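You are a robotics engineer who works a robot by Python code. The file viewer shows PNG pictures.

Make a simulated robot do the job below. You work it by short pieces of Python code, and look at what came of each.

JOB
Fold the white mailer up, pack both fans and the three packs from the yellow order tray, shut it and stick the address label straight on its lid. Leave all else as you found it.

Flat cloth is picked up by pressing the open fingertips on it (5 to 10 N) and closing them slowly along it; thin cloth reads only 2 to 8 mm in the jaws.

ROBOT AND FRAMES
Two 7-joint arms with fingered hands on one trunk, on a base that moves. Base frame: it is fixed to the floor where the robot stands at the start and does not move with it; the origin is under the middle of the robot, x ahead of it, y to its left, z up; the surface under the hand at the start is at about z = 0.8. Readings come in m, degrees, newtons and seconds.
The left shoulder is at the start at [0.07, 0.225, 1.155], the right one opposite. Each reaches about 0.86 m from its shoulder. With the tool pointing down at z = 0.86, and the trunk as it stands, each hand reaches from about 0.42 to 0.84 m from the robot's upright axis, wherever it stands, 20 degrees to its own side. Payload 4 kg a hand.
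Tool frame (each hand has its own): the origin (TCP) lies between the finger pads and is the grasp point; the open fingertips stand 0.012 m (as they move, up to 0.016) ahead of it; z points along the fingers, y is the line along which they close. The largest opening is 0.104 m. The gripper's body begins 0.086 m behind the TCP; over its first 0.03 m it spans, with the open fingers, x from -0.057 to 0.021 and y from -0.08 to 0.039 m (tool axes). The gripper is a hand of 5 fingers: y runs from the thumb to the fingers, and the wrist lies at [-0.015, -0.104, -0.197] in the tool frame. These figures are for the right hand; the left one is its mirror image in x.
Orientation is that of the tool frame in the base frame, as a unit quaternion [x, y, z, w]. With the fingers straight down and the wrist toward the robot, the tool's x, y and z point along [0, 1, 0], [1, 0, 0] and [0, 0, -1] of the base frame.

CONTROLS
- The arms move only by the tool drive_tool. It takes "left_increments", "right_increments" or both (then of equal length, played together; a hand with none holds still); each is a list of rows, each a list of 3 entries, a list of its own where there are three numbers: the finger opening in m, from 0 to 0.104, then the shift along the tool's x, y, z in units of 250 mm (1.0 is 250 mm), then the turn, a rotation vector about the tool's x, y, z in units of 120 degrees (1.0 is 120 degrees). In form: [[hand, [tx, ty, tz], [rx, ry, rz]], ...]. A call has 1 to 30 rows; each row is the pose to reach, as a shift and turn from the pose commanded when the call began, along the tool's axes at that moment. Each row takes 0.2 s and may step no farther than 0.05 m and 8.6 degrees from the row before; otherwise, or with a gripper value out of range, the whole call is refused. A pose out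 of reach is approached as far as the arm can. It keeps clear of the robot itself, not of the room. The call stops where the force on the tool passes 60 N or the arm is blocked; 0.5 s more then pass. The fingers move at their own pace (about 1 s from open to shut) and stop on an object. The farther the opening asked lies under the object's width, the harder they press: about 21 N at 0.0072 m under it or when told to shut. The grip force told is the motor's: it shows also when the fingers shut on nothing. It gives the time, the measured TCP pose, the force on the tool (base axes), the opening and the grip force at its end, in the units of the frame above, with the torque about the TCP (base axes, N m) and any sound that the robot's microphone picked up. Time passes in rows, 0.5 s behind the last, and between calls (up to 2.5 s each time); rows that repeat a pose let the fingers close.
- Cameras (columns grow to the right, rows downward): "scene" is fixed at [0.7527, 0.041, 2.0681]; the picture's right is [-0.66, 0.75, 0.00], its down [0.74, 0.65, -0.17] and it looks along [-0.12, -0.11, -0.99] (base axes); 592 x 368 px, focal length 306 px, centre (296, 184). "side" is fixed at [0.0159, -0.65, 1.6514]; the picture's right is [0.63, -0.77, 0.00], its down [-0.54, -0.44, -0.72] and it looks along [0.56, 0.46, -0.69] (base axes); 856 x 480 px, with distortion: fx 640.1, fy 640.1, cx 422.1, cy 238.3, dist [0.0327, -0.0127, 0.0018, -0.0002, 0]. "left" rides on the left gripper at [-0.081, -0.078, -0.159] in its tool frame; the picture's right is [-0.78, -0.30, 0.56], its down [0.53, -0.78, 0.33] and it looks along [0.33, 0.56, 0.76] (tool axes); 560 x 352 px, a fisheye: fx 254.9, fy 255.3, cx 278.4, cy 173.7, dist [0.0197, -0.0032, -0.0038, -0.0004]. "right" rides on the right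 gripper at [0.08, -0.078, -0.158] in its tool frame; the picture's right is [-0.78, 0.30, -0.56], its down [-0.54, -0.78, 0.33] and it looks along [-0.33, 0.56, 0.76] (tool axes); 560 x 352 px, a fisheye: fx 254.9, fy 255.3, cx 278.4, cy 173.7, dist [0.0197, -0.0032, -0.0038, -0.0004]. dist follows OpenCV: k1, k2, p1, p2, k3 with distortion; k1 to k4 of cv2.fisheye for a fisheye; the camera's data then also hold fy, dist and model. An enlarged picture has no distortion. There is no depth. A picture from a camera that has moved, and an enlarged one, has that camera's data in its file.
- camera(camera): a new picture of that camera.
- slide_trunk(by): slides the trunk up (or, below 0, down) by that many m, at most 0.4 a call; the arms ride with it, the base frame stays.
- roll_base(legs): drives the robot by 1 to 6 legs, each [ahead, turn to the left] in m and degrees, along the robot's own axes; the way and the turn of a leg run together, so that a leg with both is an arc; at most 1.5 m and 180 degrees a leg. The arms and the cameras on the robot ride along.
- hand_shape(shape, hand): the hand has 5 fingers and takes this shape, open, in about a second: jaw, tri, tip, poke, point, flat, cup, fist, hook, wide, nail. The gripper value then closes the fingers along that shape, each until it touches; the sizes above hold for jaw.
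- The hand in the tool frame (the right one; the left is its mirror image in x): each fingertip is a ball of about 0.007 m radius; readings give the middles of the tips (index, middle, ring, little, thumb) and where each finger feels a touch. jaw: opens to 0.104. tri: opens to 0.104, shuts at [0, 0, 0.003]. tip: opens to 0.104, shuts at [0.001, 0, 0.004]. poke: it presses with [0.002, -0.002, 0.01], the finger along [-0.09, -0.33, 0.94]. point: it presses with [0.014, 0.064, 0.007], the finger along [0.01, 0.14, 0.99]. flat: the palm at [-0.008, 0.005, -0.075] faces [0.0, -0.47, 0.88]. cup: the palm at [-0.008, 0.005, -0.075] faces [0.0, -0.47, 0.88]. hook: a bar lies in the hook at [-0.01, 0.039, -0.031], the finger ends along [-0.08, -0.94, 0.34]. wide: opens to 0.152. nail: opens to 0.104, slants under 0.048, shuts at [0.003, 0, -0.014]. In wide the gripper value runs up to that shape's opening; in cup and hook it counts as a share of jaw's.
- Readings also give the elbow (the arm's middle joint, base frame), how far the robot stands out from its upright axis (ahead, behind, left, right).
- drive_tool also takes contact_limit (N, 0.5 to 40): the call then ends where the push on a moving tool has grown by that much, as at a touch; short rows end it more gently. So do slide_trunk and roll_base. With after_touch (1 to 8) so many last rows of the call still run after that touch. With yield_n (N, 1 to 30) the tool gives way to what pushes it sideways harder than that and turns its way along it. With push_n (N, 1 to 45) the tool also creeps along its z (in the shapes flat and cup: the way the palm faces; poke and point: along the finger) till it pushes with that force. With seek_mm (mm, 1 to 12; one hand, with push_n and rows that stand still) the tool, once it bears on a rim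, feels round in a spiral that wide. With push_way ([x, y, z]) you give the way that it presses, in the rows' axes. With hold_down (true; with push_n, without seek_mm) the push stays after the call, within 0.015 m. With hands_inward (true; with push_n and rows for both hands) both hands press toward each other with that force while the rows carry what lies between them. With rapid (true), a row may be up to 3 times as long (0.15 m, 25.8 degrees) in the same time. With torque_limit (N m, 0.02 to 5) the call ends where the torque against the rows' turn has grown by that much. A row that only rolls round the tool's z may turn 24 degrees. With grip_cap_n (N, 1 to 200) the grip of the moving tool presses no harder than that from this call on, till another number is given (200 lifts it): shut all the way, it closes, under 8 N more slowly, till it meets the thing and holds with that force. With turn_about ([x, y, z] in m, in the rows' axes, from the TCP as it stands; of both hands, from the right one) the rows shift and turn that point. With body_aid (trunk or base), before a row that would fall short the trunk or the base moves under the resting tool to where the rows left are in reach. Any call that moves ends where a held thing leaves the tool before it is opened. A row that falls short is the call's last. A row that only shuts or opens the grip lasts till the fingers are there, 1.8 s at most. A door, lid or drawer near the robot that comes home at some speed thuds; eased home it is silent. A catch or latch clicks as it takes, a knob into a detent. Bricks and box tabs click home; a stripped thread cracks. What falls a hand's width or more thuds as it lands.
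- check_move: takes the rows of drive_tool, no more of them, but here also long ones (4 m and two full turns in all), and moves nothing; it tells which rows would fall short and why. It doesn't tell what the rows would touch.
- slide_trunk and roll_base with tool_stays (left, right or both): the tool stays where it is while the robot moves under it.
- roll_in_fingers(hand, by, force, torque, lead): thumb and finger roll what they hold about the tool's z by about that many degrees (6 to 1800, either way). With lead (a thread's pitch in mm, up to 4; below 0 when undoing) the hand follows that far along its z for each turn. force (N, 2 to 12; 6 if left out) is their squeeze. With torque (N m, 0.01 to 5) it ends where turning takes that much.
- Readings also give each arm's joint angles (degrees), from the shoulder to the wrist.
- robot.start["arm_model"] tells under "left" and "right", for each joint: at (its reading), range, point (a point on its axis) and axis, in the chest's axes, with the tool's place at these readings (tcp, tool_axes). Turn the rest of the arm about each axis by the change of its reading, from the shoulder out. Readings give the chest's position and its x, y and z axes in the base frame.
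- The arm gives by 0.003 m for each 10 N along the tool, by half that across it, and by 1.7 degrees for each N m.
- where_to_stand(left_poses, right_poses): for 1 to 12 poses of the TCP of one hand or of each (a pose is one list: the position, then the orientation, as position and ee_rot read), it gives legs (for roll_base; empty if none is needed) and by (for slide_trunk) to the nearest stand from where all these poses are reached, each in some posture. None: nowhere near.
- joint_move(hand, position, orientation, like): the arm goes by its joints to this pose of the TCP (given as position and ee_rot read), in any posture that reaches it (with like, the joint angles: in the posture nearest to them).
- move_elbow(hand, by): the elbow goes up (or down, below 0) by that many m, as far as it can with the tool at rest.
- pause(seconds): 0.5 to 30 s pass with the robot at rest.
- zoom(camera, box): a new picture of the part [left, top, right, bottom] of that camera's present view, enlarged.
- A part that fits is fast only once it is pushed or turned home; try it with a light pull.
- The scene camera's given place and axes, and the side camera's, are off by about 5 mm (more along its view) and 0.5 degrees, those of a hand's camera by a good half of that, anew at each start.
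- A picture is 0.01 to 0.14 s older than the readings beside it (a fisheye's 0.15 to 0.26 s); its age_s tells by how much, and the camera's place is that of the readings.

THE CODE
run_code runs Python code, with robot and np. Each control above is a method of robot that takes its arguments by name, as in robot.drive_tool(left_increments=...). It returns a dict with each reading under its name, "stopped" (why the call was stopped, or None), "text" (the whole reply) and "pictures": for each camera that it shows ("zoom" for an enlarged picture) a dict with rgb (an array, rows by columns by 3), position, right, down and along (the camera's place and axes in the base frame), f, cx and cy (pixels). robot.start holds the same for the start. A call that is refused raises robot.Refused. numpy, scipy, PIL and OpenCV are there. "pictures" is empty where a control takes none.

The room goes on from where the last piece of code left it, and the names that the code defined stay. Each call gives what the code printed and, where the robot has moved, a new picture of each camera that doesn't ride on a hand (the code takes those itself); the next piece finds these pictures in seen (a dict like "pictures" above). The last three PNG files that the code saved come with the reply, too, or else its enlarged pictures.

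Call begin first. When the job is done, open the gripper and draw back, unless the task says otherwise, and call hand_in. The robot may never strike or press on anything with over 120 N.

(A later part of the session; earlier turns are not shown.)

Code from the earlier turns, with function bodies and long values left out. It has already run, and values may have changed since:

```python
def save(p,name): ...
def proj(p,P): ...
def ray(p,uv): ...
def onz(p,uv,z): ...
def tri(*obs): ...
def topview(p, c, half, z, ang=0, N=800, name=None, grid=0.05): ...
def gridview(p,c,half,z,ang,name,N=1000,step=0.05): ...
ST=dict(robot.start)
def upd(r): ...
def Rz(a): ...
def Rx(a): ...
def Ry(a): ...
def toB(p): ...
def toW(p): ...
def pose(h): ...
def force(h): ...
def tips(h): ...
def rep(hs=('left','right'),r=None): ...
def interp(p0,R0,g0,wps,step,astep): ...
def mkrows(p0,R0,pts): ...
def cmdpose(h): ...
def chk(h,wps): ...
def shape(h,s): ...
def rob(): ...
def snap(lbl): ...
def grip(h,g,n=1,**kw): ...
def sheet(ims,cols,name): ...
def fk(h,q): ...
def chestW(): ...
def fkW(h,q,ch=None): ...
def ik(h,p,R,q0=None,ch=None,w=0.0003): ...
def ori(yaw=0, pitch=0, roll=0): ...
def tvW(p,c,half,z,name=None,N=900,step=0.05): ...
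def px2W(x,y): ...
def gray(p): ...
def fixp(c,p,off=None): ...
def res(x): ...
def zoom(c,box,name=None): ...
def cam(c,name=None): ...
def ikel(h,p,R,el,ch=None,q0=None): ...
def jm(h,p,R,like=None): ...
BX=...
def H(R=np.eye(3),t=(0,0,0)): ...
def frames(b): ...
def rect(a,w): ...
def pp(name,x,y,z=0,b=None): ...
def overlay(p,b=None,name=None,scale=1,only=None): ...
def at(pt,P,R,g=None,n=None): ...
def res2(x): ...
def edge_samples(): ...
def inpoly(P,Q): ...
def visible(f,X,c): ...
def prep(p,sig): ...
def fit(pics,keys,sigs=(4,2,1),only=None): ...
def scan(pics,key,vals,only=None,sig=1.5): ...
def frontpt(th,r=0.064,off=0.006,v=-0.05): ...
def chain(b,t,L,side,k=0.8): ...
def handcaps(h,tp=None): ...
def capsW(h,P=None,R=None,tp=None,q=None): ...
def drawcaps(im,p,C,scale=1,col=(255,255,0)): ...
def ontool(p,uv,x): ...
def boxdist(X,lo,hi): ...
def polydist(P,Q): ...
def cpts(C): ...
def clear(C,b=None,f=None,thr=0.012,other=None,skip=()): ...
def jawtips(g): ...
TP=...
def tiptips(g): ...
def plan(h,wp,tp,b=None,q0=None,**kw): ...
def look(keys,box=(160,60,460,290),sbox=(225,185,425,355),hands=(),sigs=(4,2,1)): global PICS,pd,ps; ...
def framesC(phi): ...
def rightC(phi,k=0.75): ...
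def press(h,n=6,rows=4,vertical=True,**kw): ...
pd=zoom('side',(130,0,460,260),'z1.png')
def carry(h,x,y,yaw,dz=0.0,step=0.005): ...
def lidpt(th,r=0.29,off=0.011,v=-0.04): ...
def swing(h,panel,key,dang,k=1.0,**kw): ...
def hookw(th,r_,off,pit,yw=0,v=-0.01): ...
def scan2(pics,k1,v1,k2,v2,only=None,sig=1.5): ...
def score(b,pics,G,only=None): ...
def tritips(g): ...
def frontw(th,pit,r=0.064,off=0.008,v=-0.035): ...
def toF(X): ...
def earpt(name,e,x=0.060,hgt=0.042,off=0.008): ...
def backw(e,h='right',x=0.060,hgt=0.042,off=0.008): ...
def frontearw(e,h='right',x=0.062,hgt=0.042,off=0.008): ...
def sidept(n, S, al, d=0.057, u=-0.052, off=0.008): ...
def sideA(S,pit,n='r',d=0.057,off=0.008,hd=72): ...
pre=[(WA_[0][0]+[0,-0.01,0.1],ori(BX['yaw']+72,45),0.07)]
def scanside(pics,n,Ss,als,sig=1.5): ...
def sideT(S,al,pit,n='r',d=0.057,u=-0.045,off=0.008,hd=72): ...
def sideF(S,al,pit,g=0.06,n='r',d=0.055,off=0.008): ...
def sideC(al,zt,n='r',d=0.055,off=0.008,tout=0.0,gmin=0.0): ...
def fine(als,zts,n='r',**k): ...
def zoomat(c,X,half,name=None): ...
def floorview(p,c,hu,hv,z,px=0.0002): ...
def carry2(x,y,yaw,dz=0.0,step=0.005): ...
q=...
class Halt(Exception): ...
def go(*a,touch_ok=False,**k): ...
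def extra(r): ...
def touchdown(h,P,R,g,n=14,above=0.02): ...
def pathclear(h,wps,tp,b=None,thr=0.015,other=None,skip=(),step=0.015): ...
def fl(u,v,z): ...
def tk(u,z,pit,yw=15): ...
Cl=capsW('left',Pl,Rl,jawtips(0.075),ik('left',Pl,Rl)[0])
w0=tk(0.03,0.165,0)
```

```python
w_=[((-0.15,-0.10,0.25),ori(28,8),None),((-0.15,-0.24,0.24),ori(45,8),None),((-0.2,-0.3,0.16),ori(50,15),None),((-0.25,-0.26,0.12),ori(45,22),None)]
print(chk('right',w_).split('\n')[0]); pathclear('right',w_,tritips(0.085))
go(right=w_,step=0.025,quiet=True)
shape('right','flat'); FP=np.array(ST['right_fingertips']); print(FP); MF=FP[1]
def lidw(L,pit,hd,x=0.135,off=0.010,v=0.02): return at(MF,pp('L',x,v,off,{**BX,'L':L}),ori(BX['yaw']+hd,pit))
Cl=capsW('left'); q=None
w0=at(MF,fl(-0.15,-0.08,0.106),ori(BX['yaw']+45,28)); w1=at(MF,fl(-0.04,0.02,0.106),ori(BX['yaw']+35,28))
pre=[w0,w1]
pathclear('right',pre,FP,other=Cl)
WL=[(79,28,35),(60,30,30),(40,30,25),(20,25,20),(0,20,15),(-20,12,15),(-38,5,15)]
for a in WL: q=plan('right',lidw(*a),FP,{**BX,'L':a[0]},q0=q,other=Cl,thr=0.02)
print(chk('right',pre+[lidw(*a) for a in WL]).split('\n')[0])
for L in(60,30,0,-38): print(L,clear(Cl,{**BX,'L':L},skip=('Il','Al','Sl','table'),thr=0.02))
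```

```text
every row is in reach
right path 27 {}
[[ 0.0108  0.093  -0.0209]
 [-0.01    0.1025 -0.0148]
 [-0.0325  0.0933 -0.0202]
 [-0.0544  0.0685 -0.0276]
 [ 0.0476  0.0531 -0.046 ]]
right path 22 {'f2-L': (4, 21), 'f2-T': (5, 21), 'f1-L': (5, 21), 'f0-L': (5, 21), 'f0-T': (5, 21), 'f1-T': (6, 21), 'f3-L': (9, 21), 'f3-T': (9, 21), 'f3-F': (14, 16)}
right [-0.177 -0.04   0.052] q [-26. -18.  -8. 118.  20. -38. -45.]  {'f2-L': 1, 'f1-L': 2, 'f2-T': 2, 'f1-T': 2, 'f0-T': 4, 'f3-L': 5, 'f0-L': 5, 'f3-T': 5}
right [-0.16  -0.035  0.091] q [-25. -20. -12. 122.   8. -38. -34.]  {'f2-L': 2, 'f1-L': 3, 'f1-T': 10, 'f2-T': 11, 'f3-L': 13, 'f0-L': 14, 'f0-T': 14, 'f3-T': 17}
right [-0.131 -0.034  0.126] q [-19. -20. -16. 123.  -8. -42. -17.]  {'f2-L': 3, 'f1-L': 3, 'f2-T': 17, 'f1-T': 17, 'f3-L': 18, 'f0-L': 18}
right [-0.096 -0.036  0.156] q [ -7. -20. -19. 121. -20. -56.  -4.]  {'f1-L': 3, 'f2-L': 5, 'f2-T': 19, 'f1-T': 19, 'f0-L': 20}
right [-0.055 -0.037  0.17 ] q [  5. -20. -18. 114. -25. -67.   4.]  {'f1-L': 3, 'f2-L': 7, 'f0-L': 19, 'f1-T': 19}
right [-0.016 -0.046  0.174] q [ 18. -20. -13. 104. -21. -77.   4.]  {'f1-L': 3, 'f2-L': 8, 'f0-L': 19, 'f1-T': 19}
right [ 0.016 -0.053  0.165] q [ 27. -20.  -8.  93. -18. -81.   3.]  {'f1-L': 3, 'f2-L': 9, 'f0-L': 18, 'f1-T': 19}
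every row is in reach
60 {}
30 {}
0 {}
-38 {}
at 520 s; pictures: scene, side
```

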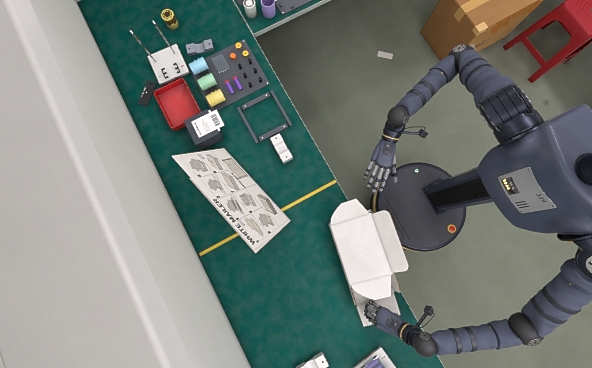

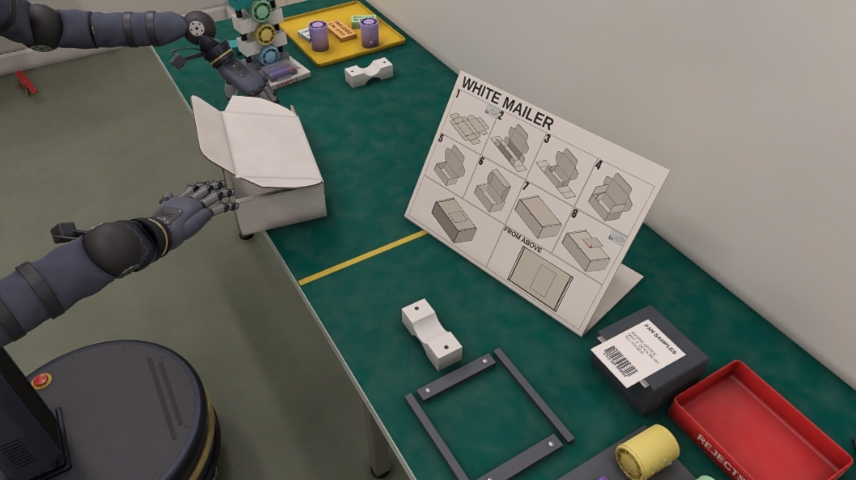

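```python
go(right=pre,step=0.012,contact_limit=5)
go(right=[lidw(*a) for a in WL[:5]],step=0.01,contact_limit=6)
BX['L']=2
look(None,box=(160,0,420,260),hands=('left','right')); fit(PICS,['L','B','T']); 
go(right=[lidw(*a) for a in WL[5:]],step=0.01,contact_limit=6)
BX['L']=-32
look(['L','B','T'],box=(160,0,420,260),hands=('left','right')); save(PICS[3],'z2.png')
go(right=[lidw(*a) for a in WL[5:2:-1]],step=0.015)
BX['L']=-10
look(None,box=(160,0,420,260),hands=('left','right')); scan(PICS,'L',np.arange(-30,20,1.5),only=['L','wl','wr','T']); fit(PICS,['x','y','yaw','L','T','B','F','wr'],sigs=(2,1)); overlay(pd,name='z3.png')
```

```text
> left_still pressing with: 18 | left_touch: [[-0.0099, 0.0476, 0.0114], [0.0079, 0.0433, 0.0108], -, -, [-0.0041, -0.0524, 0.01]]
right p [-0.1755 -0.0387  0.0492] z [ 0.43  0.19 -0.88] y [0.81 0.36 0.47] F [-0.2 -0.5 -1.1] w 0.0957 gf 0.1 q [-22.2, -3.0, -17.8, 117.3, 7.3, -33.5, -18.3]
  > left_still pressing with: 18 | left_touch: [[-0.0095, 0.0495, 0.0109], [0.0072, 0.0429, 0.0106], -, -, [-0.0035, -0.0521, 0.0096]] | right_touch: [-, [-0.0152, 0.1147, -0.02], -, -, -]
right p [-0.0543 -0.0393  0.1711] z [ 0.35  0.02 -0.94] y [0.94 0.07 0.35] F [-0.7  0.2  0.4] w 0.0957 gf 0.1 q [12.6, -3.2, -29.9, 114.1, -20.0, -74.0, 23.2]
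{'L': -1.4, 'B': 84.4, 'T': -27.3} 996
  > left_still pressing with: 18 | left_touch: [[-0.0105, 0.0493, 0.011], [0.0079, 0.0432, 0.0111], -, -, [-0.0043, -0.0521, 0.0096]] | right_touch: [-, [-0.014, 0.1141, -0.0177], -, -, -]
right p [ 0.0142 -0.053   0.1641] z [ 0.09  0.01 -1.  ] y [0.99 0.07 0.09] F [-1.3 -0.3 -0.7] w 0.0957 gf 0.0 q [34.9, 3.2, -31.8, 93.8, 1.5, -84.6, 29.0]
{'L': -33.6, 'B': 82.9, 'T': -32.2} 1085
  > left_still pressing with: 18 | left_touch: [[-0.0107, 0.0493, 0.011], [0.0077, 0.0431, 0.0109], -, -, [-0.0039, -0.0518, 0.0097]]
right p [-0.0896 -0.0366  0.1566] z [ 0.41  0.07 -0.91] y [0.9  0.14 0.42] F [-0.1  0.5 -0.6] w 0.0957 gf 0.0 q [19.8, 18.9, -49.9, 120.2, -15.7, -73.5, 47.7]
L -7.5 268 med 106
{'x': -0.0607, 'y': -0.0418, 'yaw': -10.6, 'L': -7.5, 'T': -32.1, 'B': 82.9, 'F': 87.0, 'wr': -22.7} 1046
at 546 s; pictures: scene, side, z2.png, z1.png, z3.png
```

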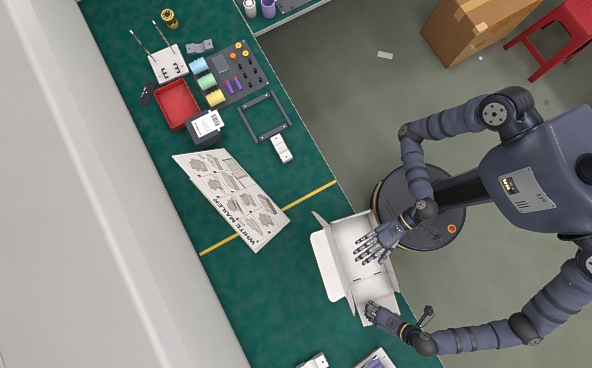

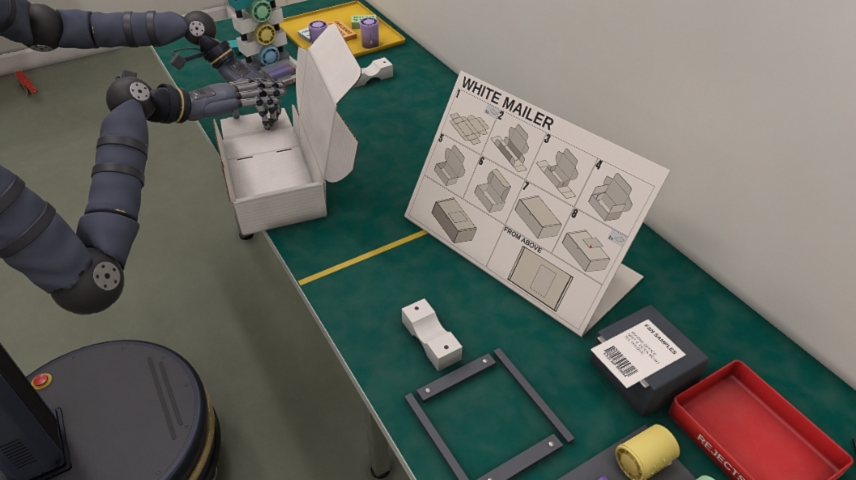

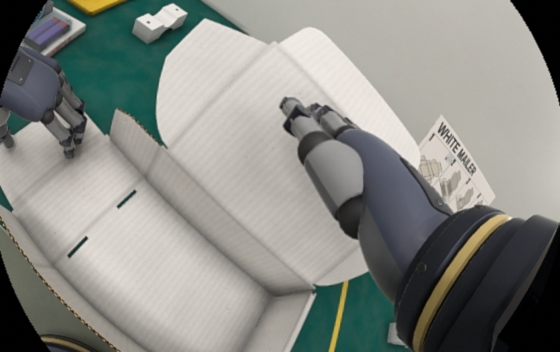

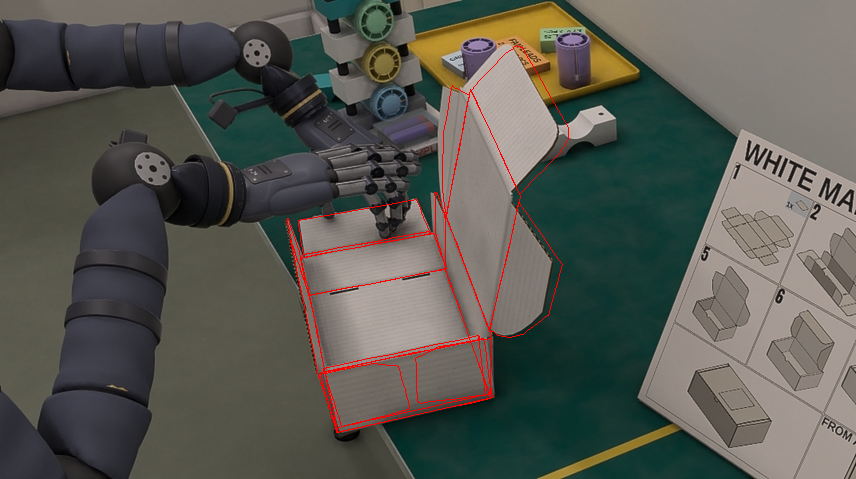

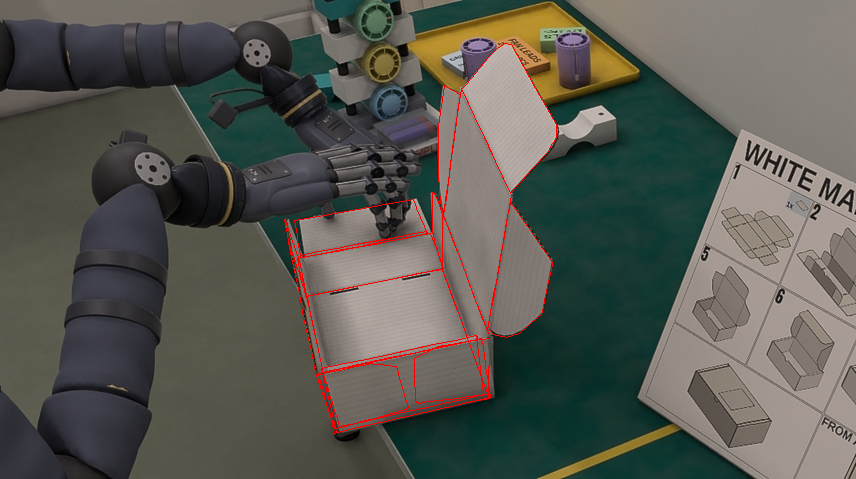

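```python
shape('right','jaw')
pz=zoomat('left',fl(0,-0.118,0),45,'z2.png')
R=ori(BX['yaw']+90,0); X=fl(-0.012,-0.1225,0.058)
w_=[((-0.12,-0.1,0.18),ori(40,10),0.04),(X+[0,0,0.07],R,0.04)]
pathclear('right',w_,jawtips(0.04),thr=0.03,other=capsW('left')); print(chk('right',w_+[(X,R)]).split('\n')[0])
go(right=w_,step=0.025)
look(['x','y','yaw','B','F'],box=(160,0,420,260),hands=('left','right'),sigs=(2,1)); overlay(PICS[3],name='z3.png',scale=2)
```

```text
px [372. -44.]
right path 13 {}
every row is in reach
  > left_still pressing with: 18 | left_touch: [[-0.0103, 0.0491, 0.0112], [0.0062, 0.0436, 0.0107], -, -, [-0.0037, -0.0521, 0.01]]
right p [-0.0949 -0.1597  0.1306] z [ 0.  0. -1.] y [0.18 0.98 0.  ] F [ 0.1  0.4 -0.4] w 0.0406 gf 0.0 q [44.5, 44.1, -50.8, 97.2, 84.1, -68.5, -42.6]
{'x': -0.0579, 'y': -0.0436, 'yaw': -10.5, 'B': 83.6, 'F': 87.0} 975
at 550 s; pictures: scene, side, z2.png, z1.png, z3.png
```

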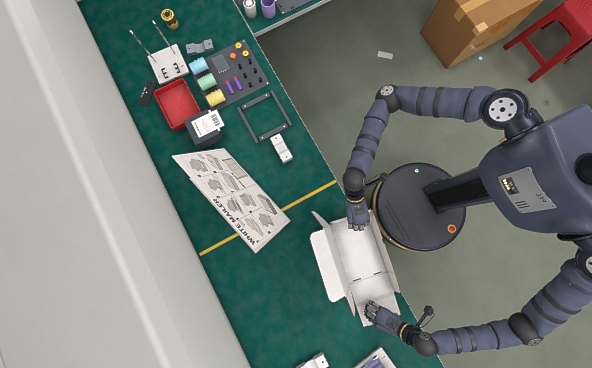

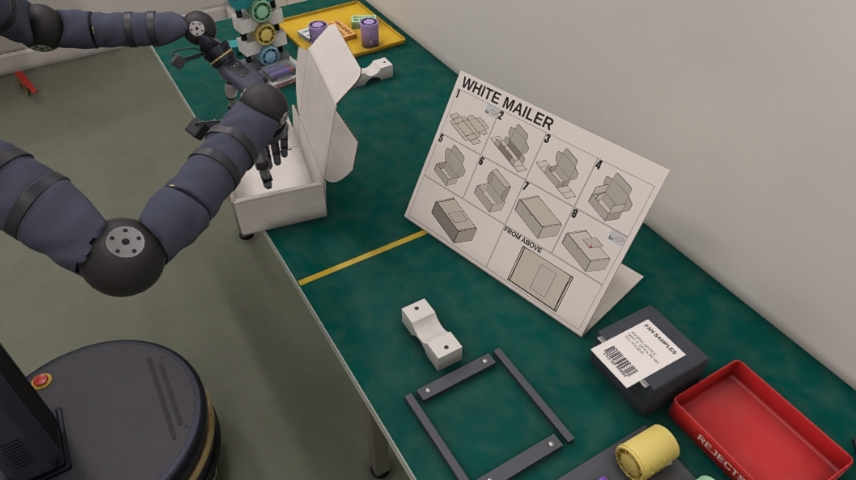

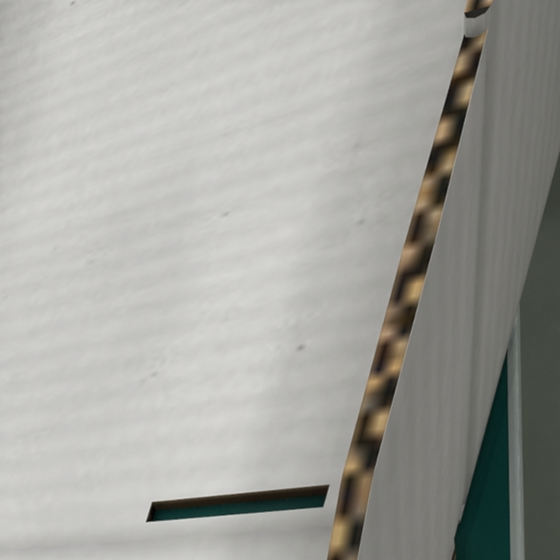

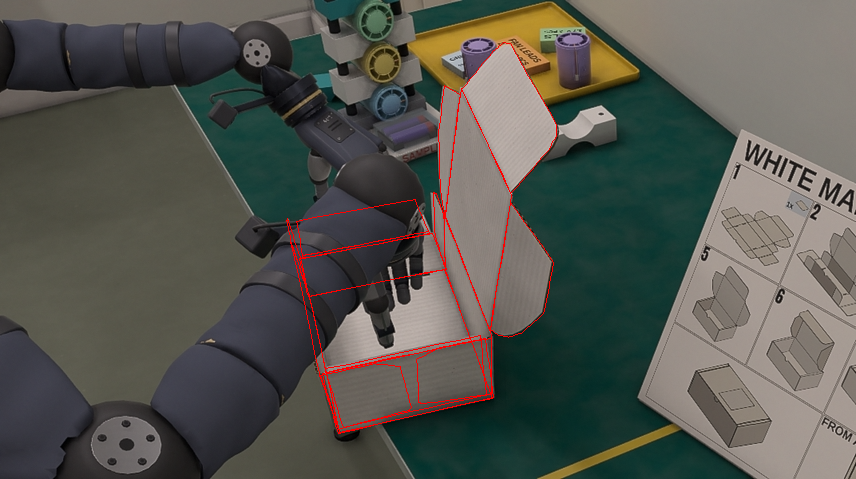

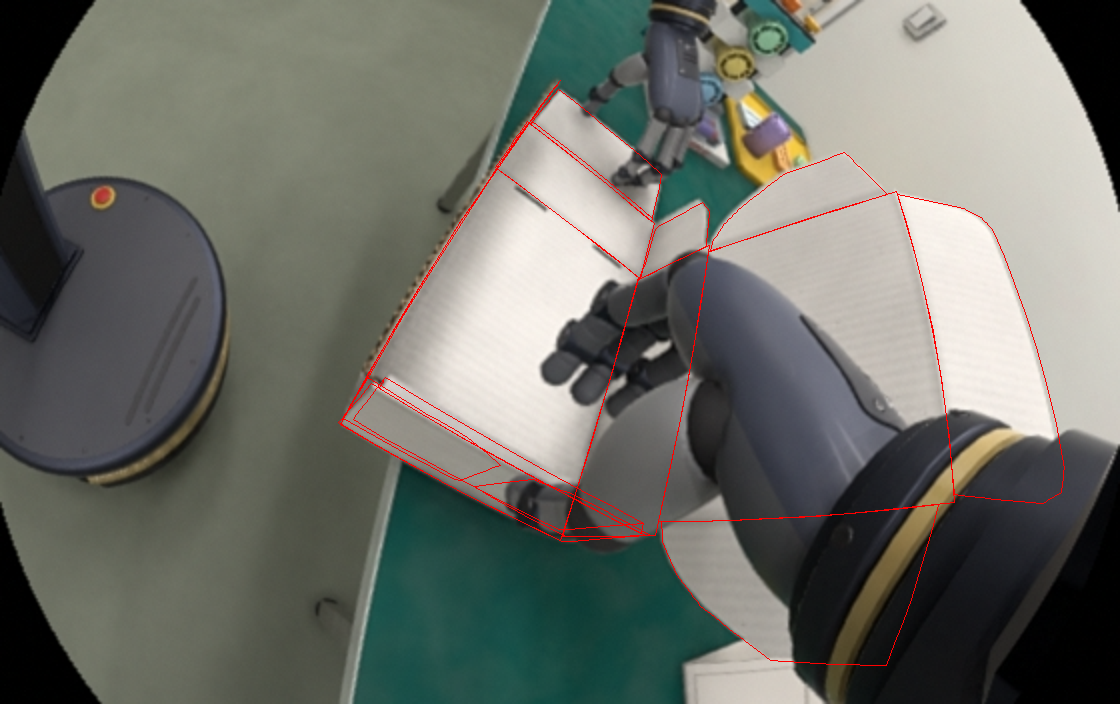

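```python
R=ori(BX['yaw']+90,0); X=fl(-0.012,-0.1225,0.058)
go(right=[(X,R,0.04)],step=0.012,contact_limit=4,quiet=True)
r=grip('right',0.0,5,grip_cap_n=12); print(extra(r))
P,R=pose('left'); go(left=[(P+[0,0,0.03],R,None),(P+[-0.03,0.02,0.13],R,0.04)],step=0.015,quiet=True)
shape('left','tri')
R=ori(BX['yaw']-10,5); X=pp('F',0.058,-0.085,-0.0015)
w_=[(X+[0,0,0.07],R,0.035)]; pathclear('left',w_+[(X,R,0.035)],tritips(0.04),other=capsW('right'),thr=0.02)
go(left=w_,step=0.025,quiet=True)
pz=zoomat('left',fl(0,-0.118,0),45,'z2.png')
go(left=[(X,R,0.035)],step=0.012,quiet=True,contact_limit=4)
r=grip('left',0.0,5,grip_cap_n=10); print(extra(r))
carry2(-0.068,-0.02,5.0,dz=0.001)
look(['x','y','yaw','B','F'],box=(130,0,420,270),hands=('left','right'))
```

```text
left_mean force: [-1.1, 0.3, 17.24] | left_still pressing with: 18 | left_touch: [[-0.0102, 0.0484, 0.0116], [0.0074, 0.0436, 0.0106], -, -, [-0.004, -0.0521, 0.0101]] | right_mean force: [0.74, 1.06, 0.2] | right_touch: [[0.0052, 0.007, 0.0037], [-0.0107, 0.0068, 0.0039], [-0.0282, 0.0071, 0.0004], [-0.0435, 0.007, -0.0115], [0.0002, -0.0018, 0.0029]]
left path 18 {'f2-F': (3, 17), 'f2-eFl': (12, 17), 'f3-F': (13, 17), 'th-F': (16, 15), 'f3-eFl': (16, 17), 'f0-F': (17, 16), 'f1-F': (20, 17)}
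px [423.  97.]
left_mean force: [0.63, -0.41, 0.13] | left_touch: [[-0.0103, 0.005, 0.0046], [0.0068, 0.0023, 0.0039], -, -, [-0.0001, -0.0003, 0.0027]] | right_mean force: [-0.48, 1.08, 1.87] | right_touch: [[0.0061, 0.0069, 0.0035], [-0.0113, 0.0072, 0.0029], [-0.0279, 0.0062, -0.0003], [-0.043, 0.0075, -0.012], [0.0008, -0.0021, 0.0032]]
  > left_touch: [[-0.01, 0.0044, 0.0042], [0.008, 0.0005, 0.0039], -, -, [0.0005, 0.0005, 0.0031]] | right_touch: [[0.0064, 0.006, 0.0035], [-0.0113, 0.0064, 0.0034], [-0.029, 0.0061, -0.0001], [-0.042, 0.0059, -0.0128], [-0.0001, -0.003, 0.0028]]
left p [-0.1605  0.057   0.0595] z [ 0.08 -0.01 -1.  ] y [ 0.99 -0.09  0.08] F [ 0.7  0.1 -0.4] w 0.0011 gf 10.2 q [10.4, 21.1, -47.2, 119.6, -7.9, -81.0, 47.1]
right p [-0.0692 -0.1428  0.0631] z [-0.   -0.01 -1.  ] y [-0.09  1.   -0.  ] F [-0.3  0.1 -1.5] w 0.0064 gf 11.7 q [46.1, 33.1, -54.5, 77.1, 87.5, -72.9, -67.6]
{'x': -0.068, 'y': -0.0191, 'yaw': 4.6, 'B': 85.1, 'F': 86.2} 1224
at 571 s; pictures: scene, side, z2.png, z1.png
```

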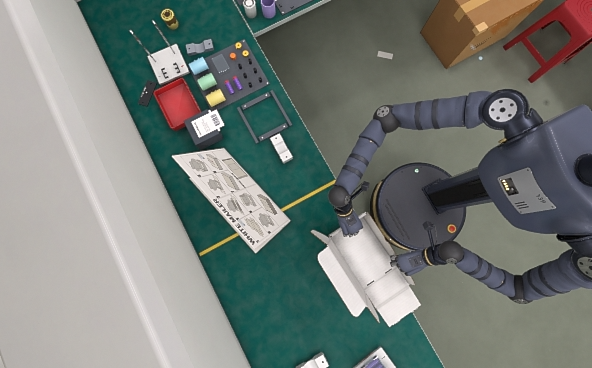

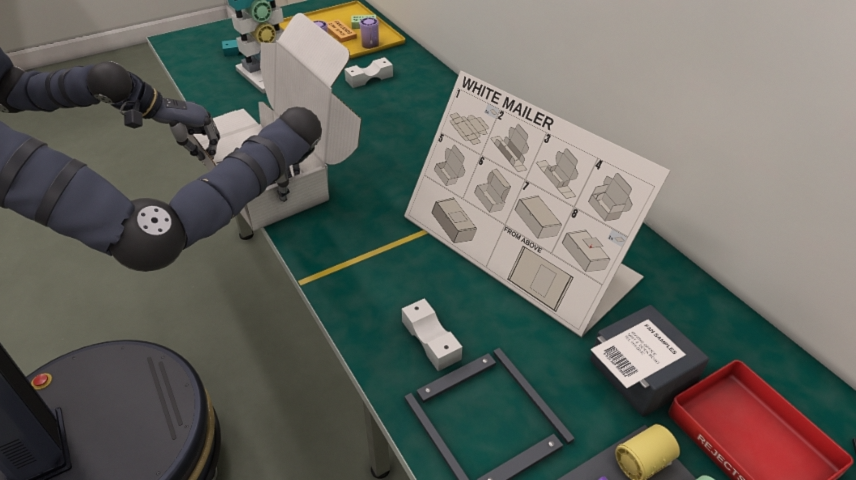

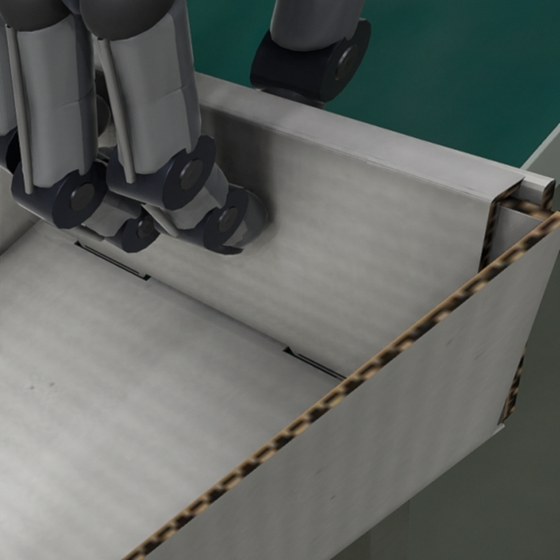

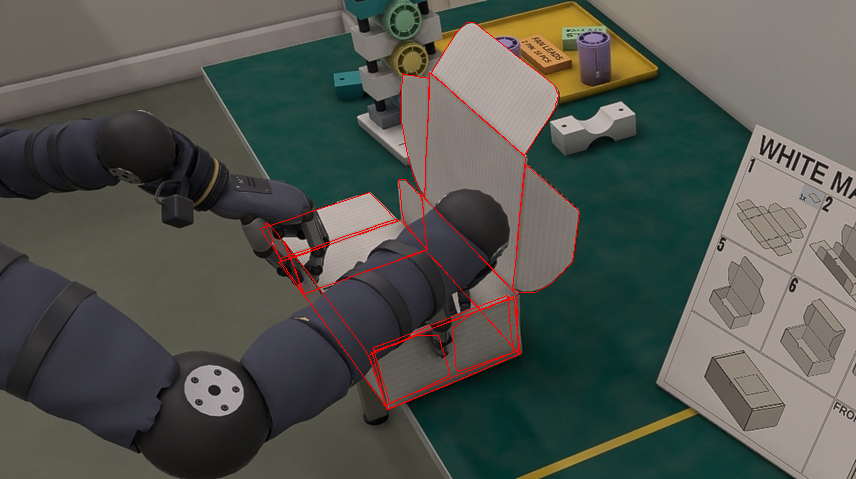

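```python
P,R=pose('right'); go(right=[(None,None,0.04,3),(P+[0,0,0.07],R,0.04)],step=0.02,quiet=True)
shape('right','tri')
Rr=ori(BX['yaw']+85,0,-4); Pr=fl(0.005,-0.040,0.013)
w_=[(Pr+[0,0,0.115],Rr,0.06),(Pr+[0,0,0.02],Rr,0.06)]
wst=pathclear('right',w_,tritips(0.06),skip=('floor','table'),thr=0.03,other=capsW('left')); assert min([v[0] for v in wst.values()]+[9])>4
go(right=w_[:1],step=0.025,quiet=True)
touchdown('right',Pr,Rr,0.06,15)
P,R=pose('left'); go(left=[(None,None,0.04,3),(P+[0,0,0.065],R,0.04),((-0.17,0.22,0.17),ori(-15,5,-15),0.08)],step=0.02,quiet=True)
shape('left','tip')
look(['x','y','yaw','B','F','L'],box=(130,0,420,270),hands=('left','right'))
q=None; Cr=capsW('right'); TI=np.array([0.001,0.047,0.0035])
for e,x,off in((0,0.115,0.02),(0,0.06,0.02),(30,0.06,0.008),(60,0.06,0.008),(90,0.06,0.008),(120,0.062,0.008),(143,0.064,0.008)):
    q=plan('left',backw(e,'left',x=x,off=off),tiptips(0.08),{**BX,'eBl':e},q0=q,other=Cr,thr=0.025)
```

```text
right path 13 {'th-Ir': (9, 12), 'th-Ar': (12, 12), 'th-Sr': (18, 12), 'th-eFr': (19, 12), 'th-eBr': (21, 12)}
  STOPPED stopped in row 6 (right hand): the force on the tool changed by as much as was asked; the commanded pose now lies on the row's line, as far along as the tool got
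 press left_mean force: [2.2, -0.31, -0.07] | left_touch: [[-0.0092, 0.0046, 0.0044], [0.0082, 0.0004, 0.0042], -, -, [0.0011, -0.001, 0.0019]] | right_mean force: [-3.07, -0.18, 12.19] | right_still pressing with: 15 | right_touch: [[0.0127, 0.0381, 0.0119], -, -, -, [0.0029, -0.0434, 0.0117]] None
right p [-0.0581 -0.0577  0.0144] z [ 0.07  0.01 -1.  ] y [0.   1.   0.01] F [-3.8 -3.  15. ] w 0.0594 gf 0.0 q [43.8, 22.8, -58.1, 72.2, 77.7, -60.7, -61.6]
{'x': -0.0676, 'y': -0.0191, 'yaw': 4.6, 'B': 85.1, 'F': 86.0, 'L': -6.8} 1157
left [-0.025  0.238  0.045] q [ 20.  27.  -4.  69.  78. -65. -13.]  {}
left [-0.02   0.183  0.045] q [ 20.  23.  -8.  73.  73. -61.  -7.]  {'f1-eBl': 10, 'f0-eBl': 13, 'f2-eBl': 25}
left [-0.063  0.179  0.048] q [ 13.  25.  -7.  83.  73. -62.  -5.]  {'f0-eBl': 1, 'f1-eBl': 14}
left [-0.083  0.169  0.051] q [ 16.  26. -10.  81.  77. -70. -14.]  {'f0-eBl': 1}
left [-0.091  0.144  0.052] q [ 18.  25. -14.  81.  76. -73. -16.]  {'f0-eBl': 1}
left [-0.088  0.111  0.052] q [ 19.  22. -16.  82.  73. -71. -13.]  {'f0-eBl': -1, 'f1-eBl': 25}
left [-0.074  0.089  0.051] q [ 22.  20. -18.  79.  71. -70. -12.]  {'f0-eBl': -5, 'f1-eBl': 15, 'palm-wl': 18, 'f2-wl': 19, 'f0-B': 23, 'f0-L': 23, 'f1-wl': 23, 'f2-eBl': 25}
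at 591 s; pictures: scene, side, z1.png
```

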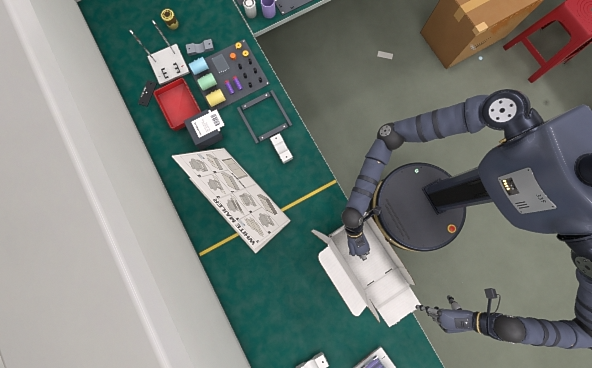

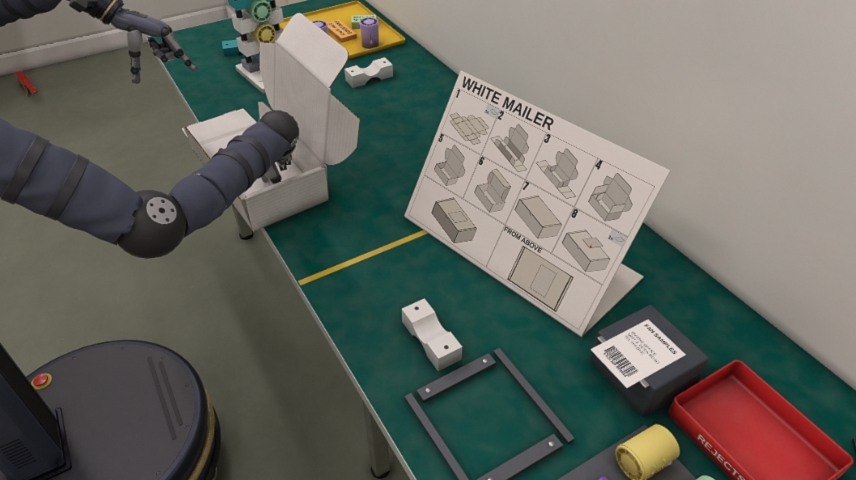

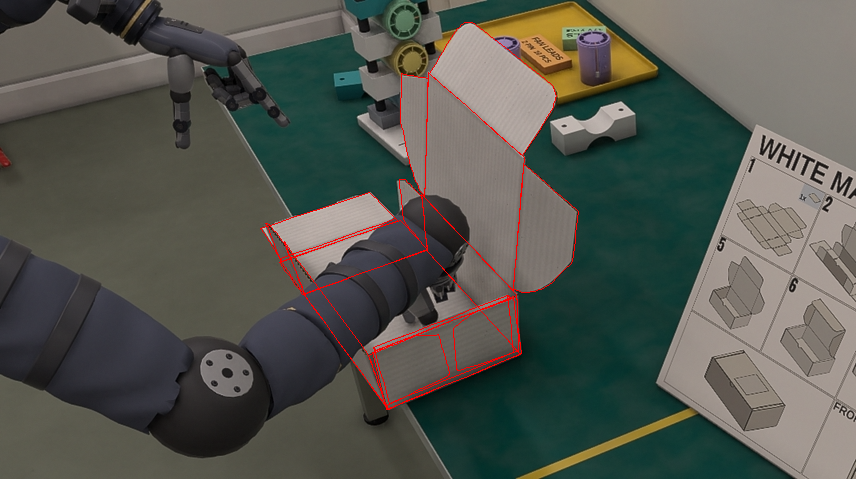

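```python
def sgo(h,wps,tp,minc=3,skip=(),other=True,**k):
    oth=capsW('right' if h=='left' else 'left') if other else None
    wst=pathclear(h,wps,tp,other=oth,skip=skip,thr=0.012)
    if min([v[0] for v in wst.values()]+[99])<minc: raise Halt('path too tight')
    t=chk(h,wps).split('\n')[0]
    if 'every row' not in t: print(t); raise Halt('not in reach')
    k.setdefault('step',0.025); return go(**{h:wps},**k)
w0=backw(0,'left',x=0.115,off=0.02)
sgo('left',[(w0[0]+[-0.01,0.01,0.08],w0[1],0.08),w0],tiptips(0.08),quiet=True)
TI=np.array(ST['left_fingertips'][0])*[-1,1,1]
go(left=[backw(0,'left',off=0.02)],step=0.01,contact_limit=4,quiet=True)
go(left=[backw(e,'left',x=0.060+0.004*e/143) for e in(0,15,30,45,60,75,90,105,120,132,143)],step=0.007,contact_limit=8)
BX['eBl']=140
look(['eBl','B'],box=(130,0,420,270),hands=('left','right')); overlay(PICS[2],name='z2.png',scale=2)
go(left=[backw(e,'left') for e in(125,110,95,80,70)],step=0.012,quiet=True)
P,R=pose('left'); go(left=[(P+[-0.0,0.04,0.09],R,None)],step=0.02,quiet=True)
BX['eBl']=94
look(['eBl','B','L'],box=(130,0,420,270),hands=('left','right')); overlay(PICS[2],name='z3.png',scale=2)
```

```text
left path 16 {}
  > left_touch: [[-0.0025, 0.0556, -0.0118], -, -, -, -] | right_still pressing with: 15 | right_touch: [[0.0135, 0.0379, 0.0117], -, -, -, [0.0029, -0.0387, 0.0119]]
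left p [-0.0738  0.0916  0.053 ] z [-0.34 -0.54 -0.77] y [ 0.85 -0.53  0.  ] F [-2.3  1.   0. ] w 0.0787 gf 0.1 q [24.4, 25.3, -26.5, 79.2, 77.7, -64.0, -10.1]
{'eBl': 140.8, 'B': 85.1} 979
{'eBl': 92.7, 'B': 85.1, 'L': -6.8} 1124
at 608 s; pictures: scene, side, z2.png, z1.png, z3.png
```

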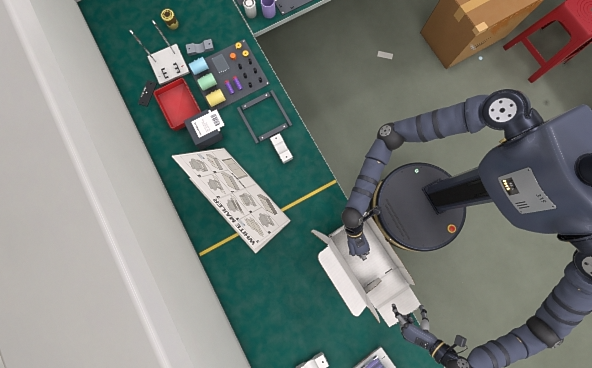

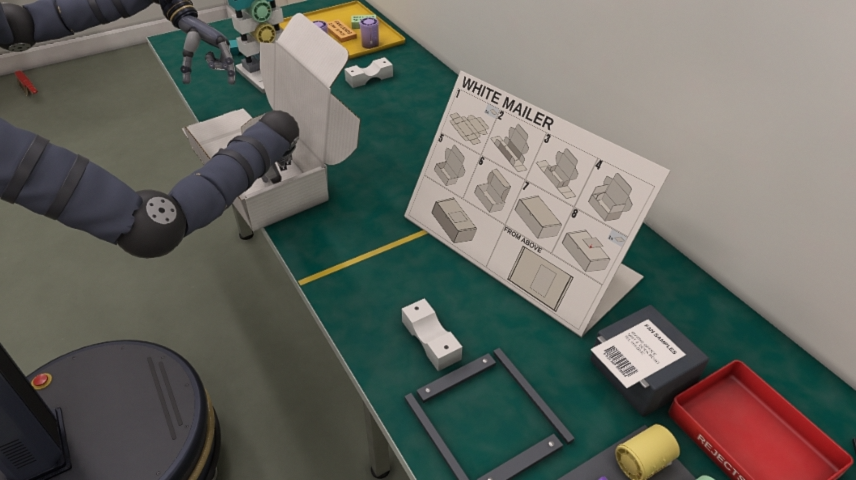

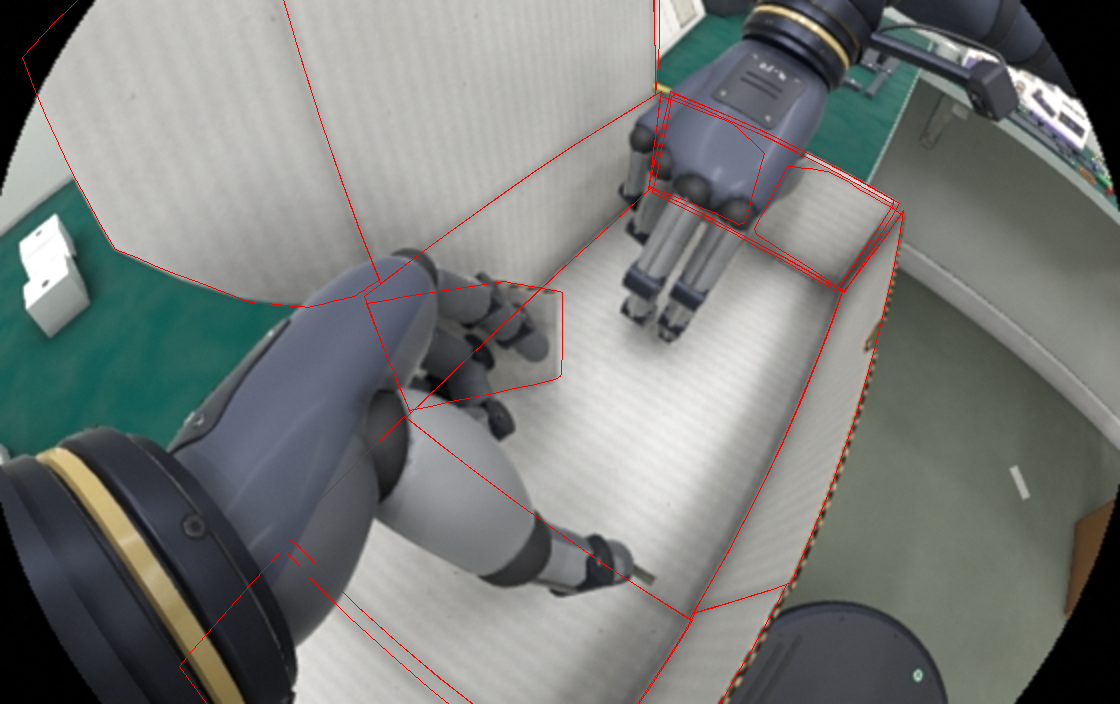

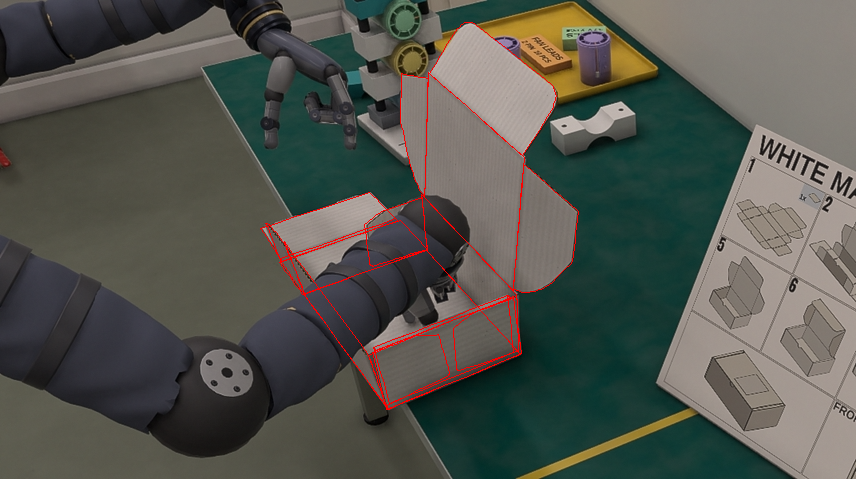

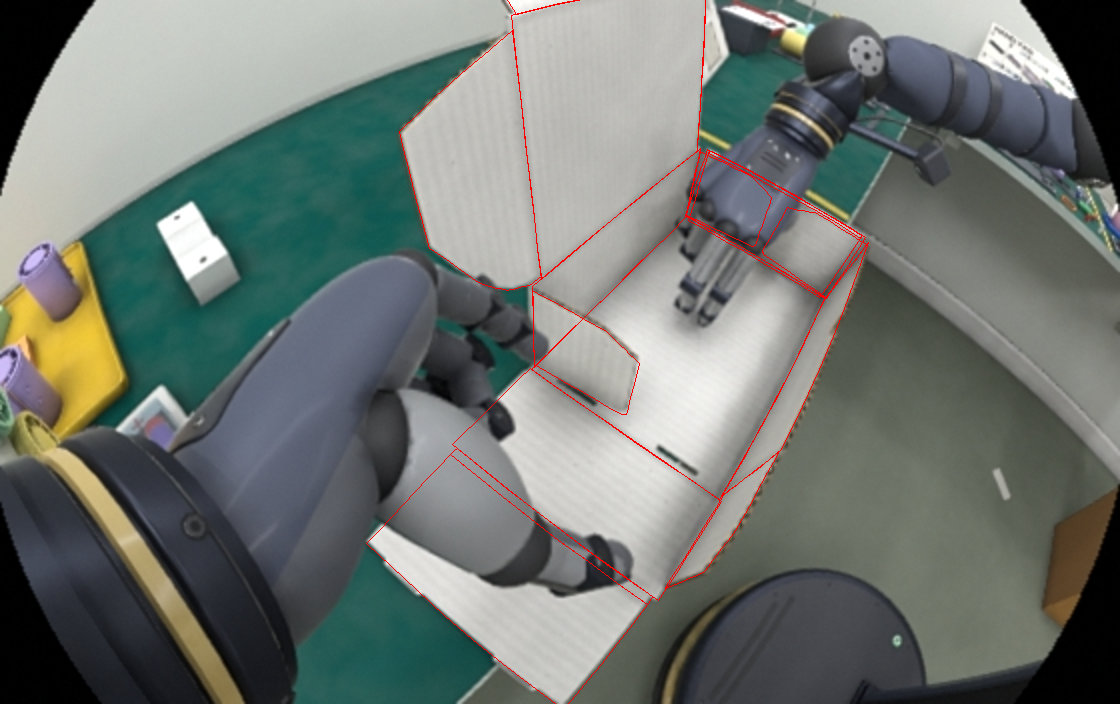

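```python
shape('left','point'); PT=np.array(ST['left_fingertips'][0])*[-1,1,1]; print(PT)
q=None
for e in(0,45,90,115,144):
    q=plan('left',frontearw(e,'left'),TP['point'],{**BX,'eFl':e},q0=q,other=Cr,thr=0.02)
w0=frontearw(0,'left',off=0.025)
sgo('left',[(w0[0]+[0.01,0.02,0.11],w0[1],None),w0],TP['point'],quiet=True)
go(left=[frontearw(e,'left') for e in(0,15,30,45,60,75,90,105,120,135,144)],step=0.007,contact_limit=8)
BX['eFl']=140
look(['eFl','F'],box=(130,0,420,270),hands=('left','right')); overlay(PICS[3],name='z2.png',scale=2)
go(left=[frontearw(e,'left') for e in(130,115,100,85,70)],step=0.012,quiet=True)
P,R=pose('left'); go(left=[(P+[-0.0,0.04,0.1],R,None)],step=0.02,quiet=True)
BX['eFl']=94
look(['eFl','F','eBl','B','x','y','yaw'],box=(130,0,420,270),hands=('left','right'),sigs=(2,1)); overlay(PICS[2],name='z3.png',scale=2)
```

```text
[ 0.0146  0.0657 -0.0022]
left [-0.229  0.198  0.028] q [-28.  24.  -2. 126.  30. -47. -14.]  {'f0-eFl': 2}
left [-0.164  0.206  0.032] q [-10.  33.  -6. 111.  59. -54. -37.]  {'f0-eFl': 3}
left [-0.113  0.176  0.033] q [  9.  30. -13.  94.  72. -67. -59.]  {'f0-eFl': 3}
left [-0.1   0.15  0.03] q [ 17.  26. -17.  85.  77. -73. -70.]  {'f0-eFl': 3}
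left [-0.098  0.118  0.027] q [ 24.  22. -21.  75.  81. -81. -81.]  {'f2-eBl': 0, 'f3-eBl': 1, 'f0-eFl': 3, 'f1-eBl': 10}
left path 18 {}
  > left_touch: [[-0.0188, 0.0674, 0.0056], -, -, -, -] | right_still pressing with: 15 | right_touch: [[0.0129, 0.0397, 0.0109], -, -, -, [0.003, -0.039, 0.0122]]
  > left_touch: [[-0.0177, 0.0681, 0.0064], -, -, -, -] | right_still pressing with: 15 | right_touch: [[0.0131, 0.0385, 0.0118], -, -, -, [0.0033, -0.0391, 0.0107]]
left p [-0.0975  0.1198  0.028 ] z [-0.   -0.3  -0.95] y [-0.   -0.95  0.3 ] F [0.2 0.2 0.5] w 0.0961 gf 0.0 q [32.0, 34.0, -43.5, 74.8, 99.9, -66.3, -81.6]
{'eFl': 137.7, 'F': 86.2} 991
{'eFl': 90.9, 'F': 86.5, 'eBl': 92.7, 'B': 85.1, 'x': -0.0671, 'y': -0.0196, 'yaw': 4.5} 1171
at 625 s; pictures: scene, side, z2.png, z1.png, z3.png
```

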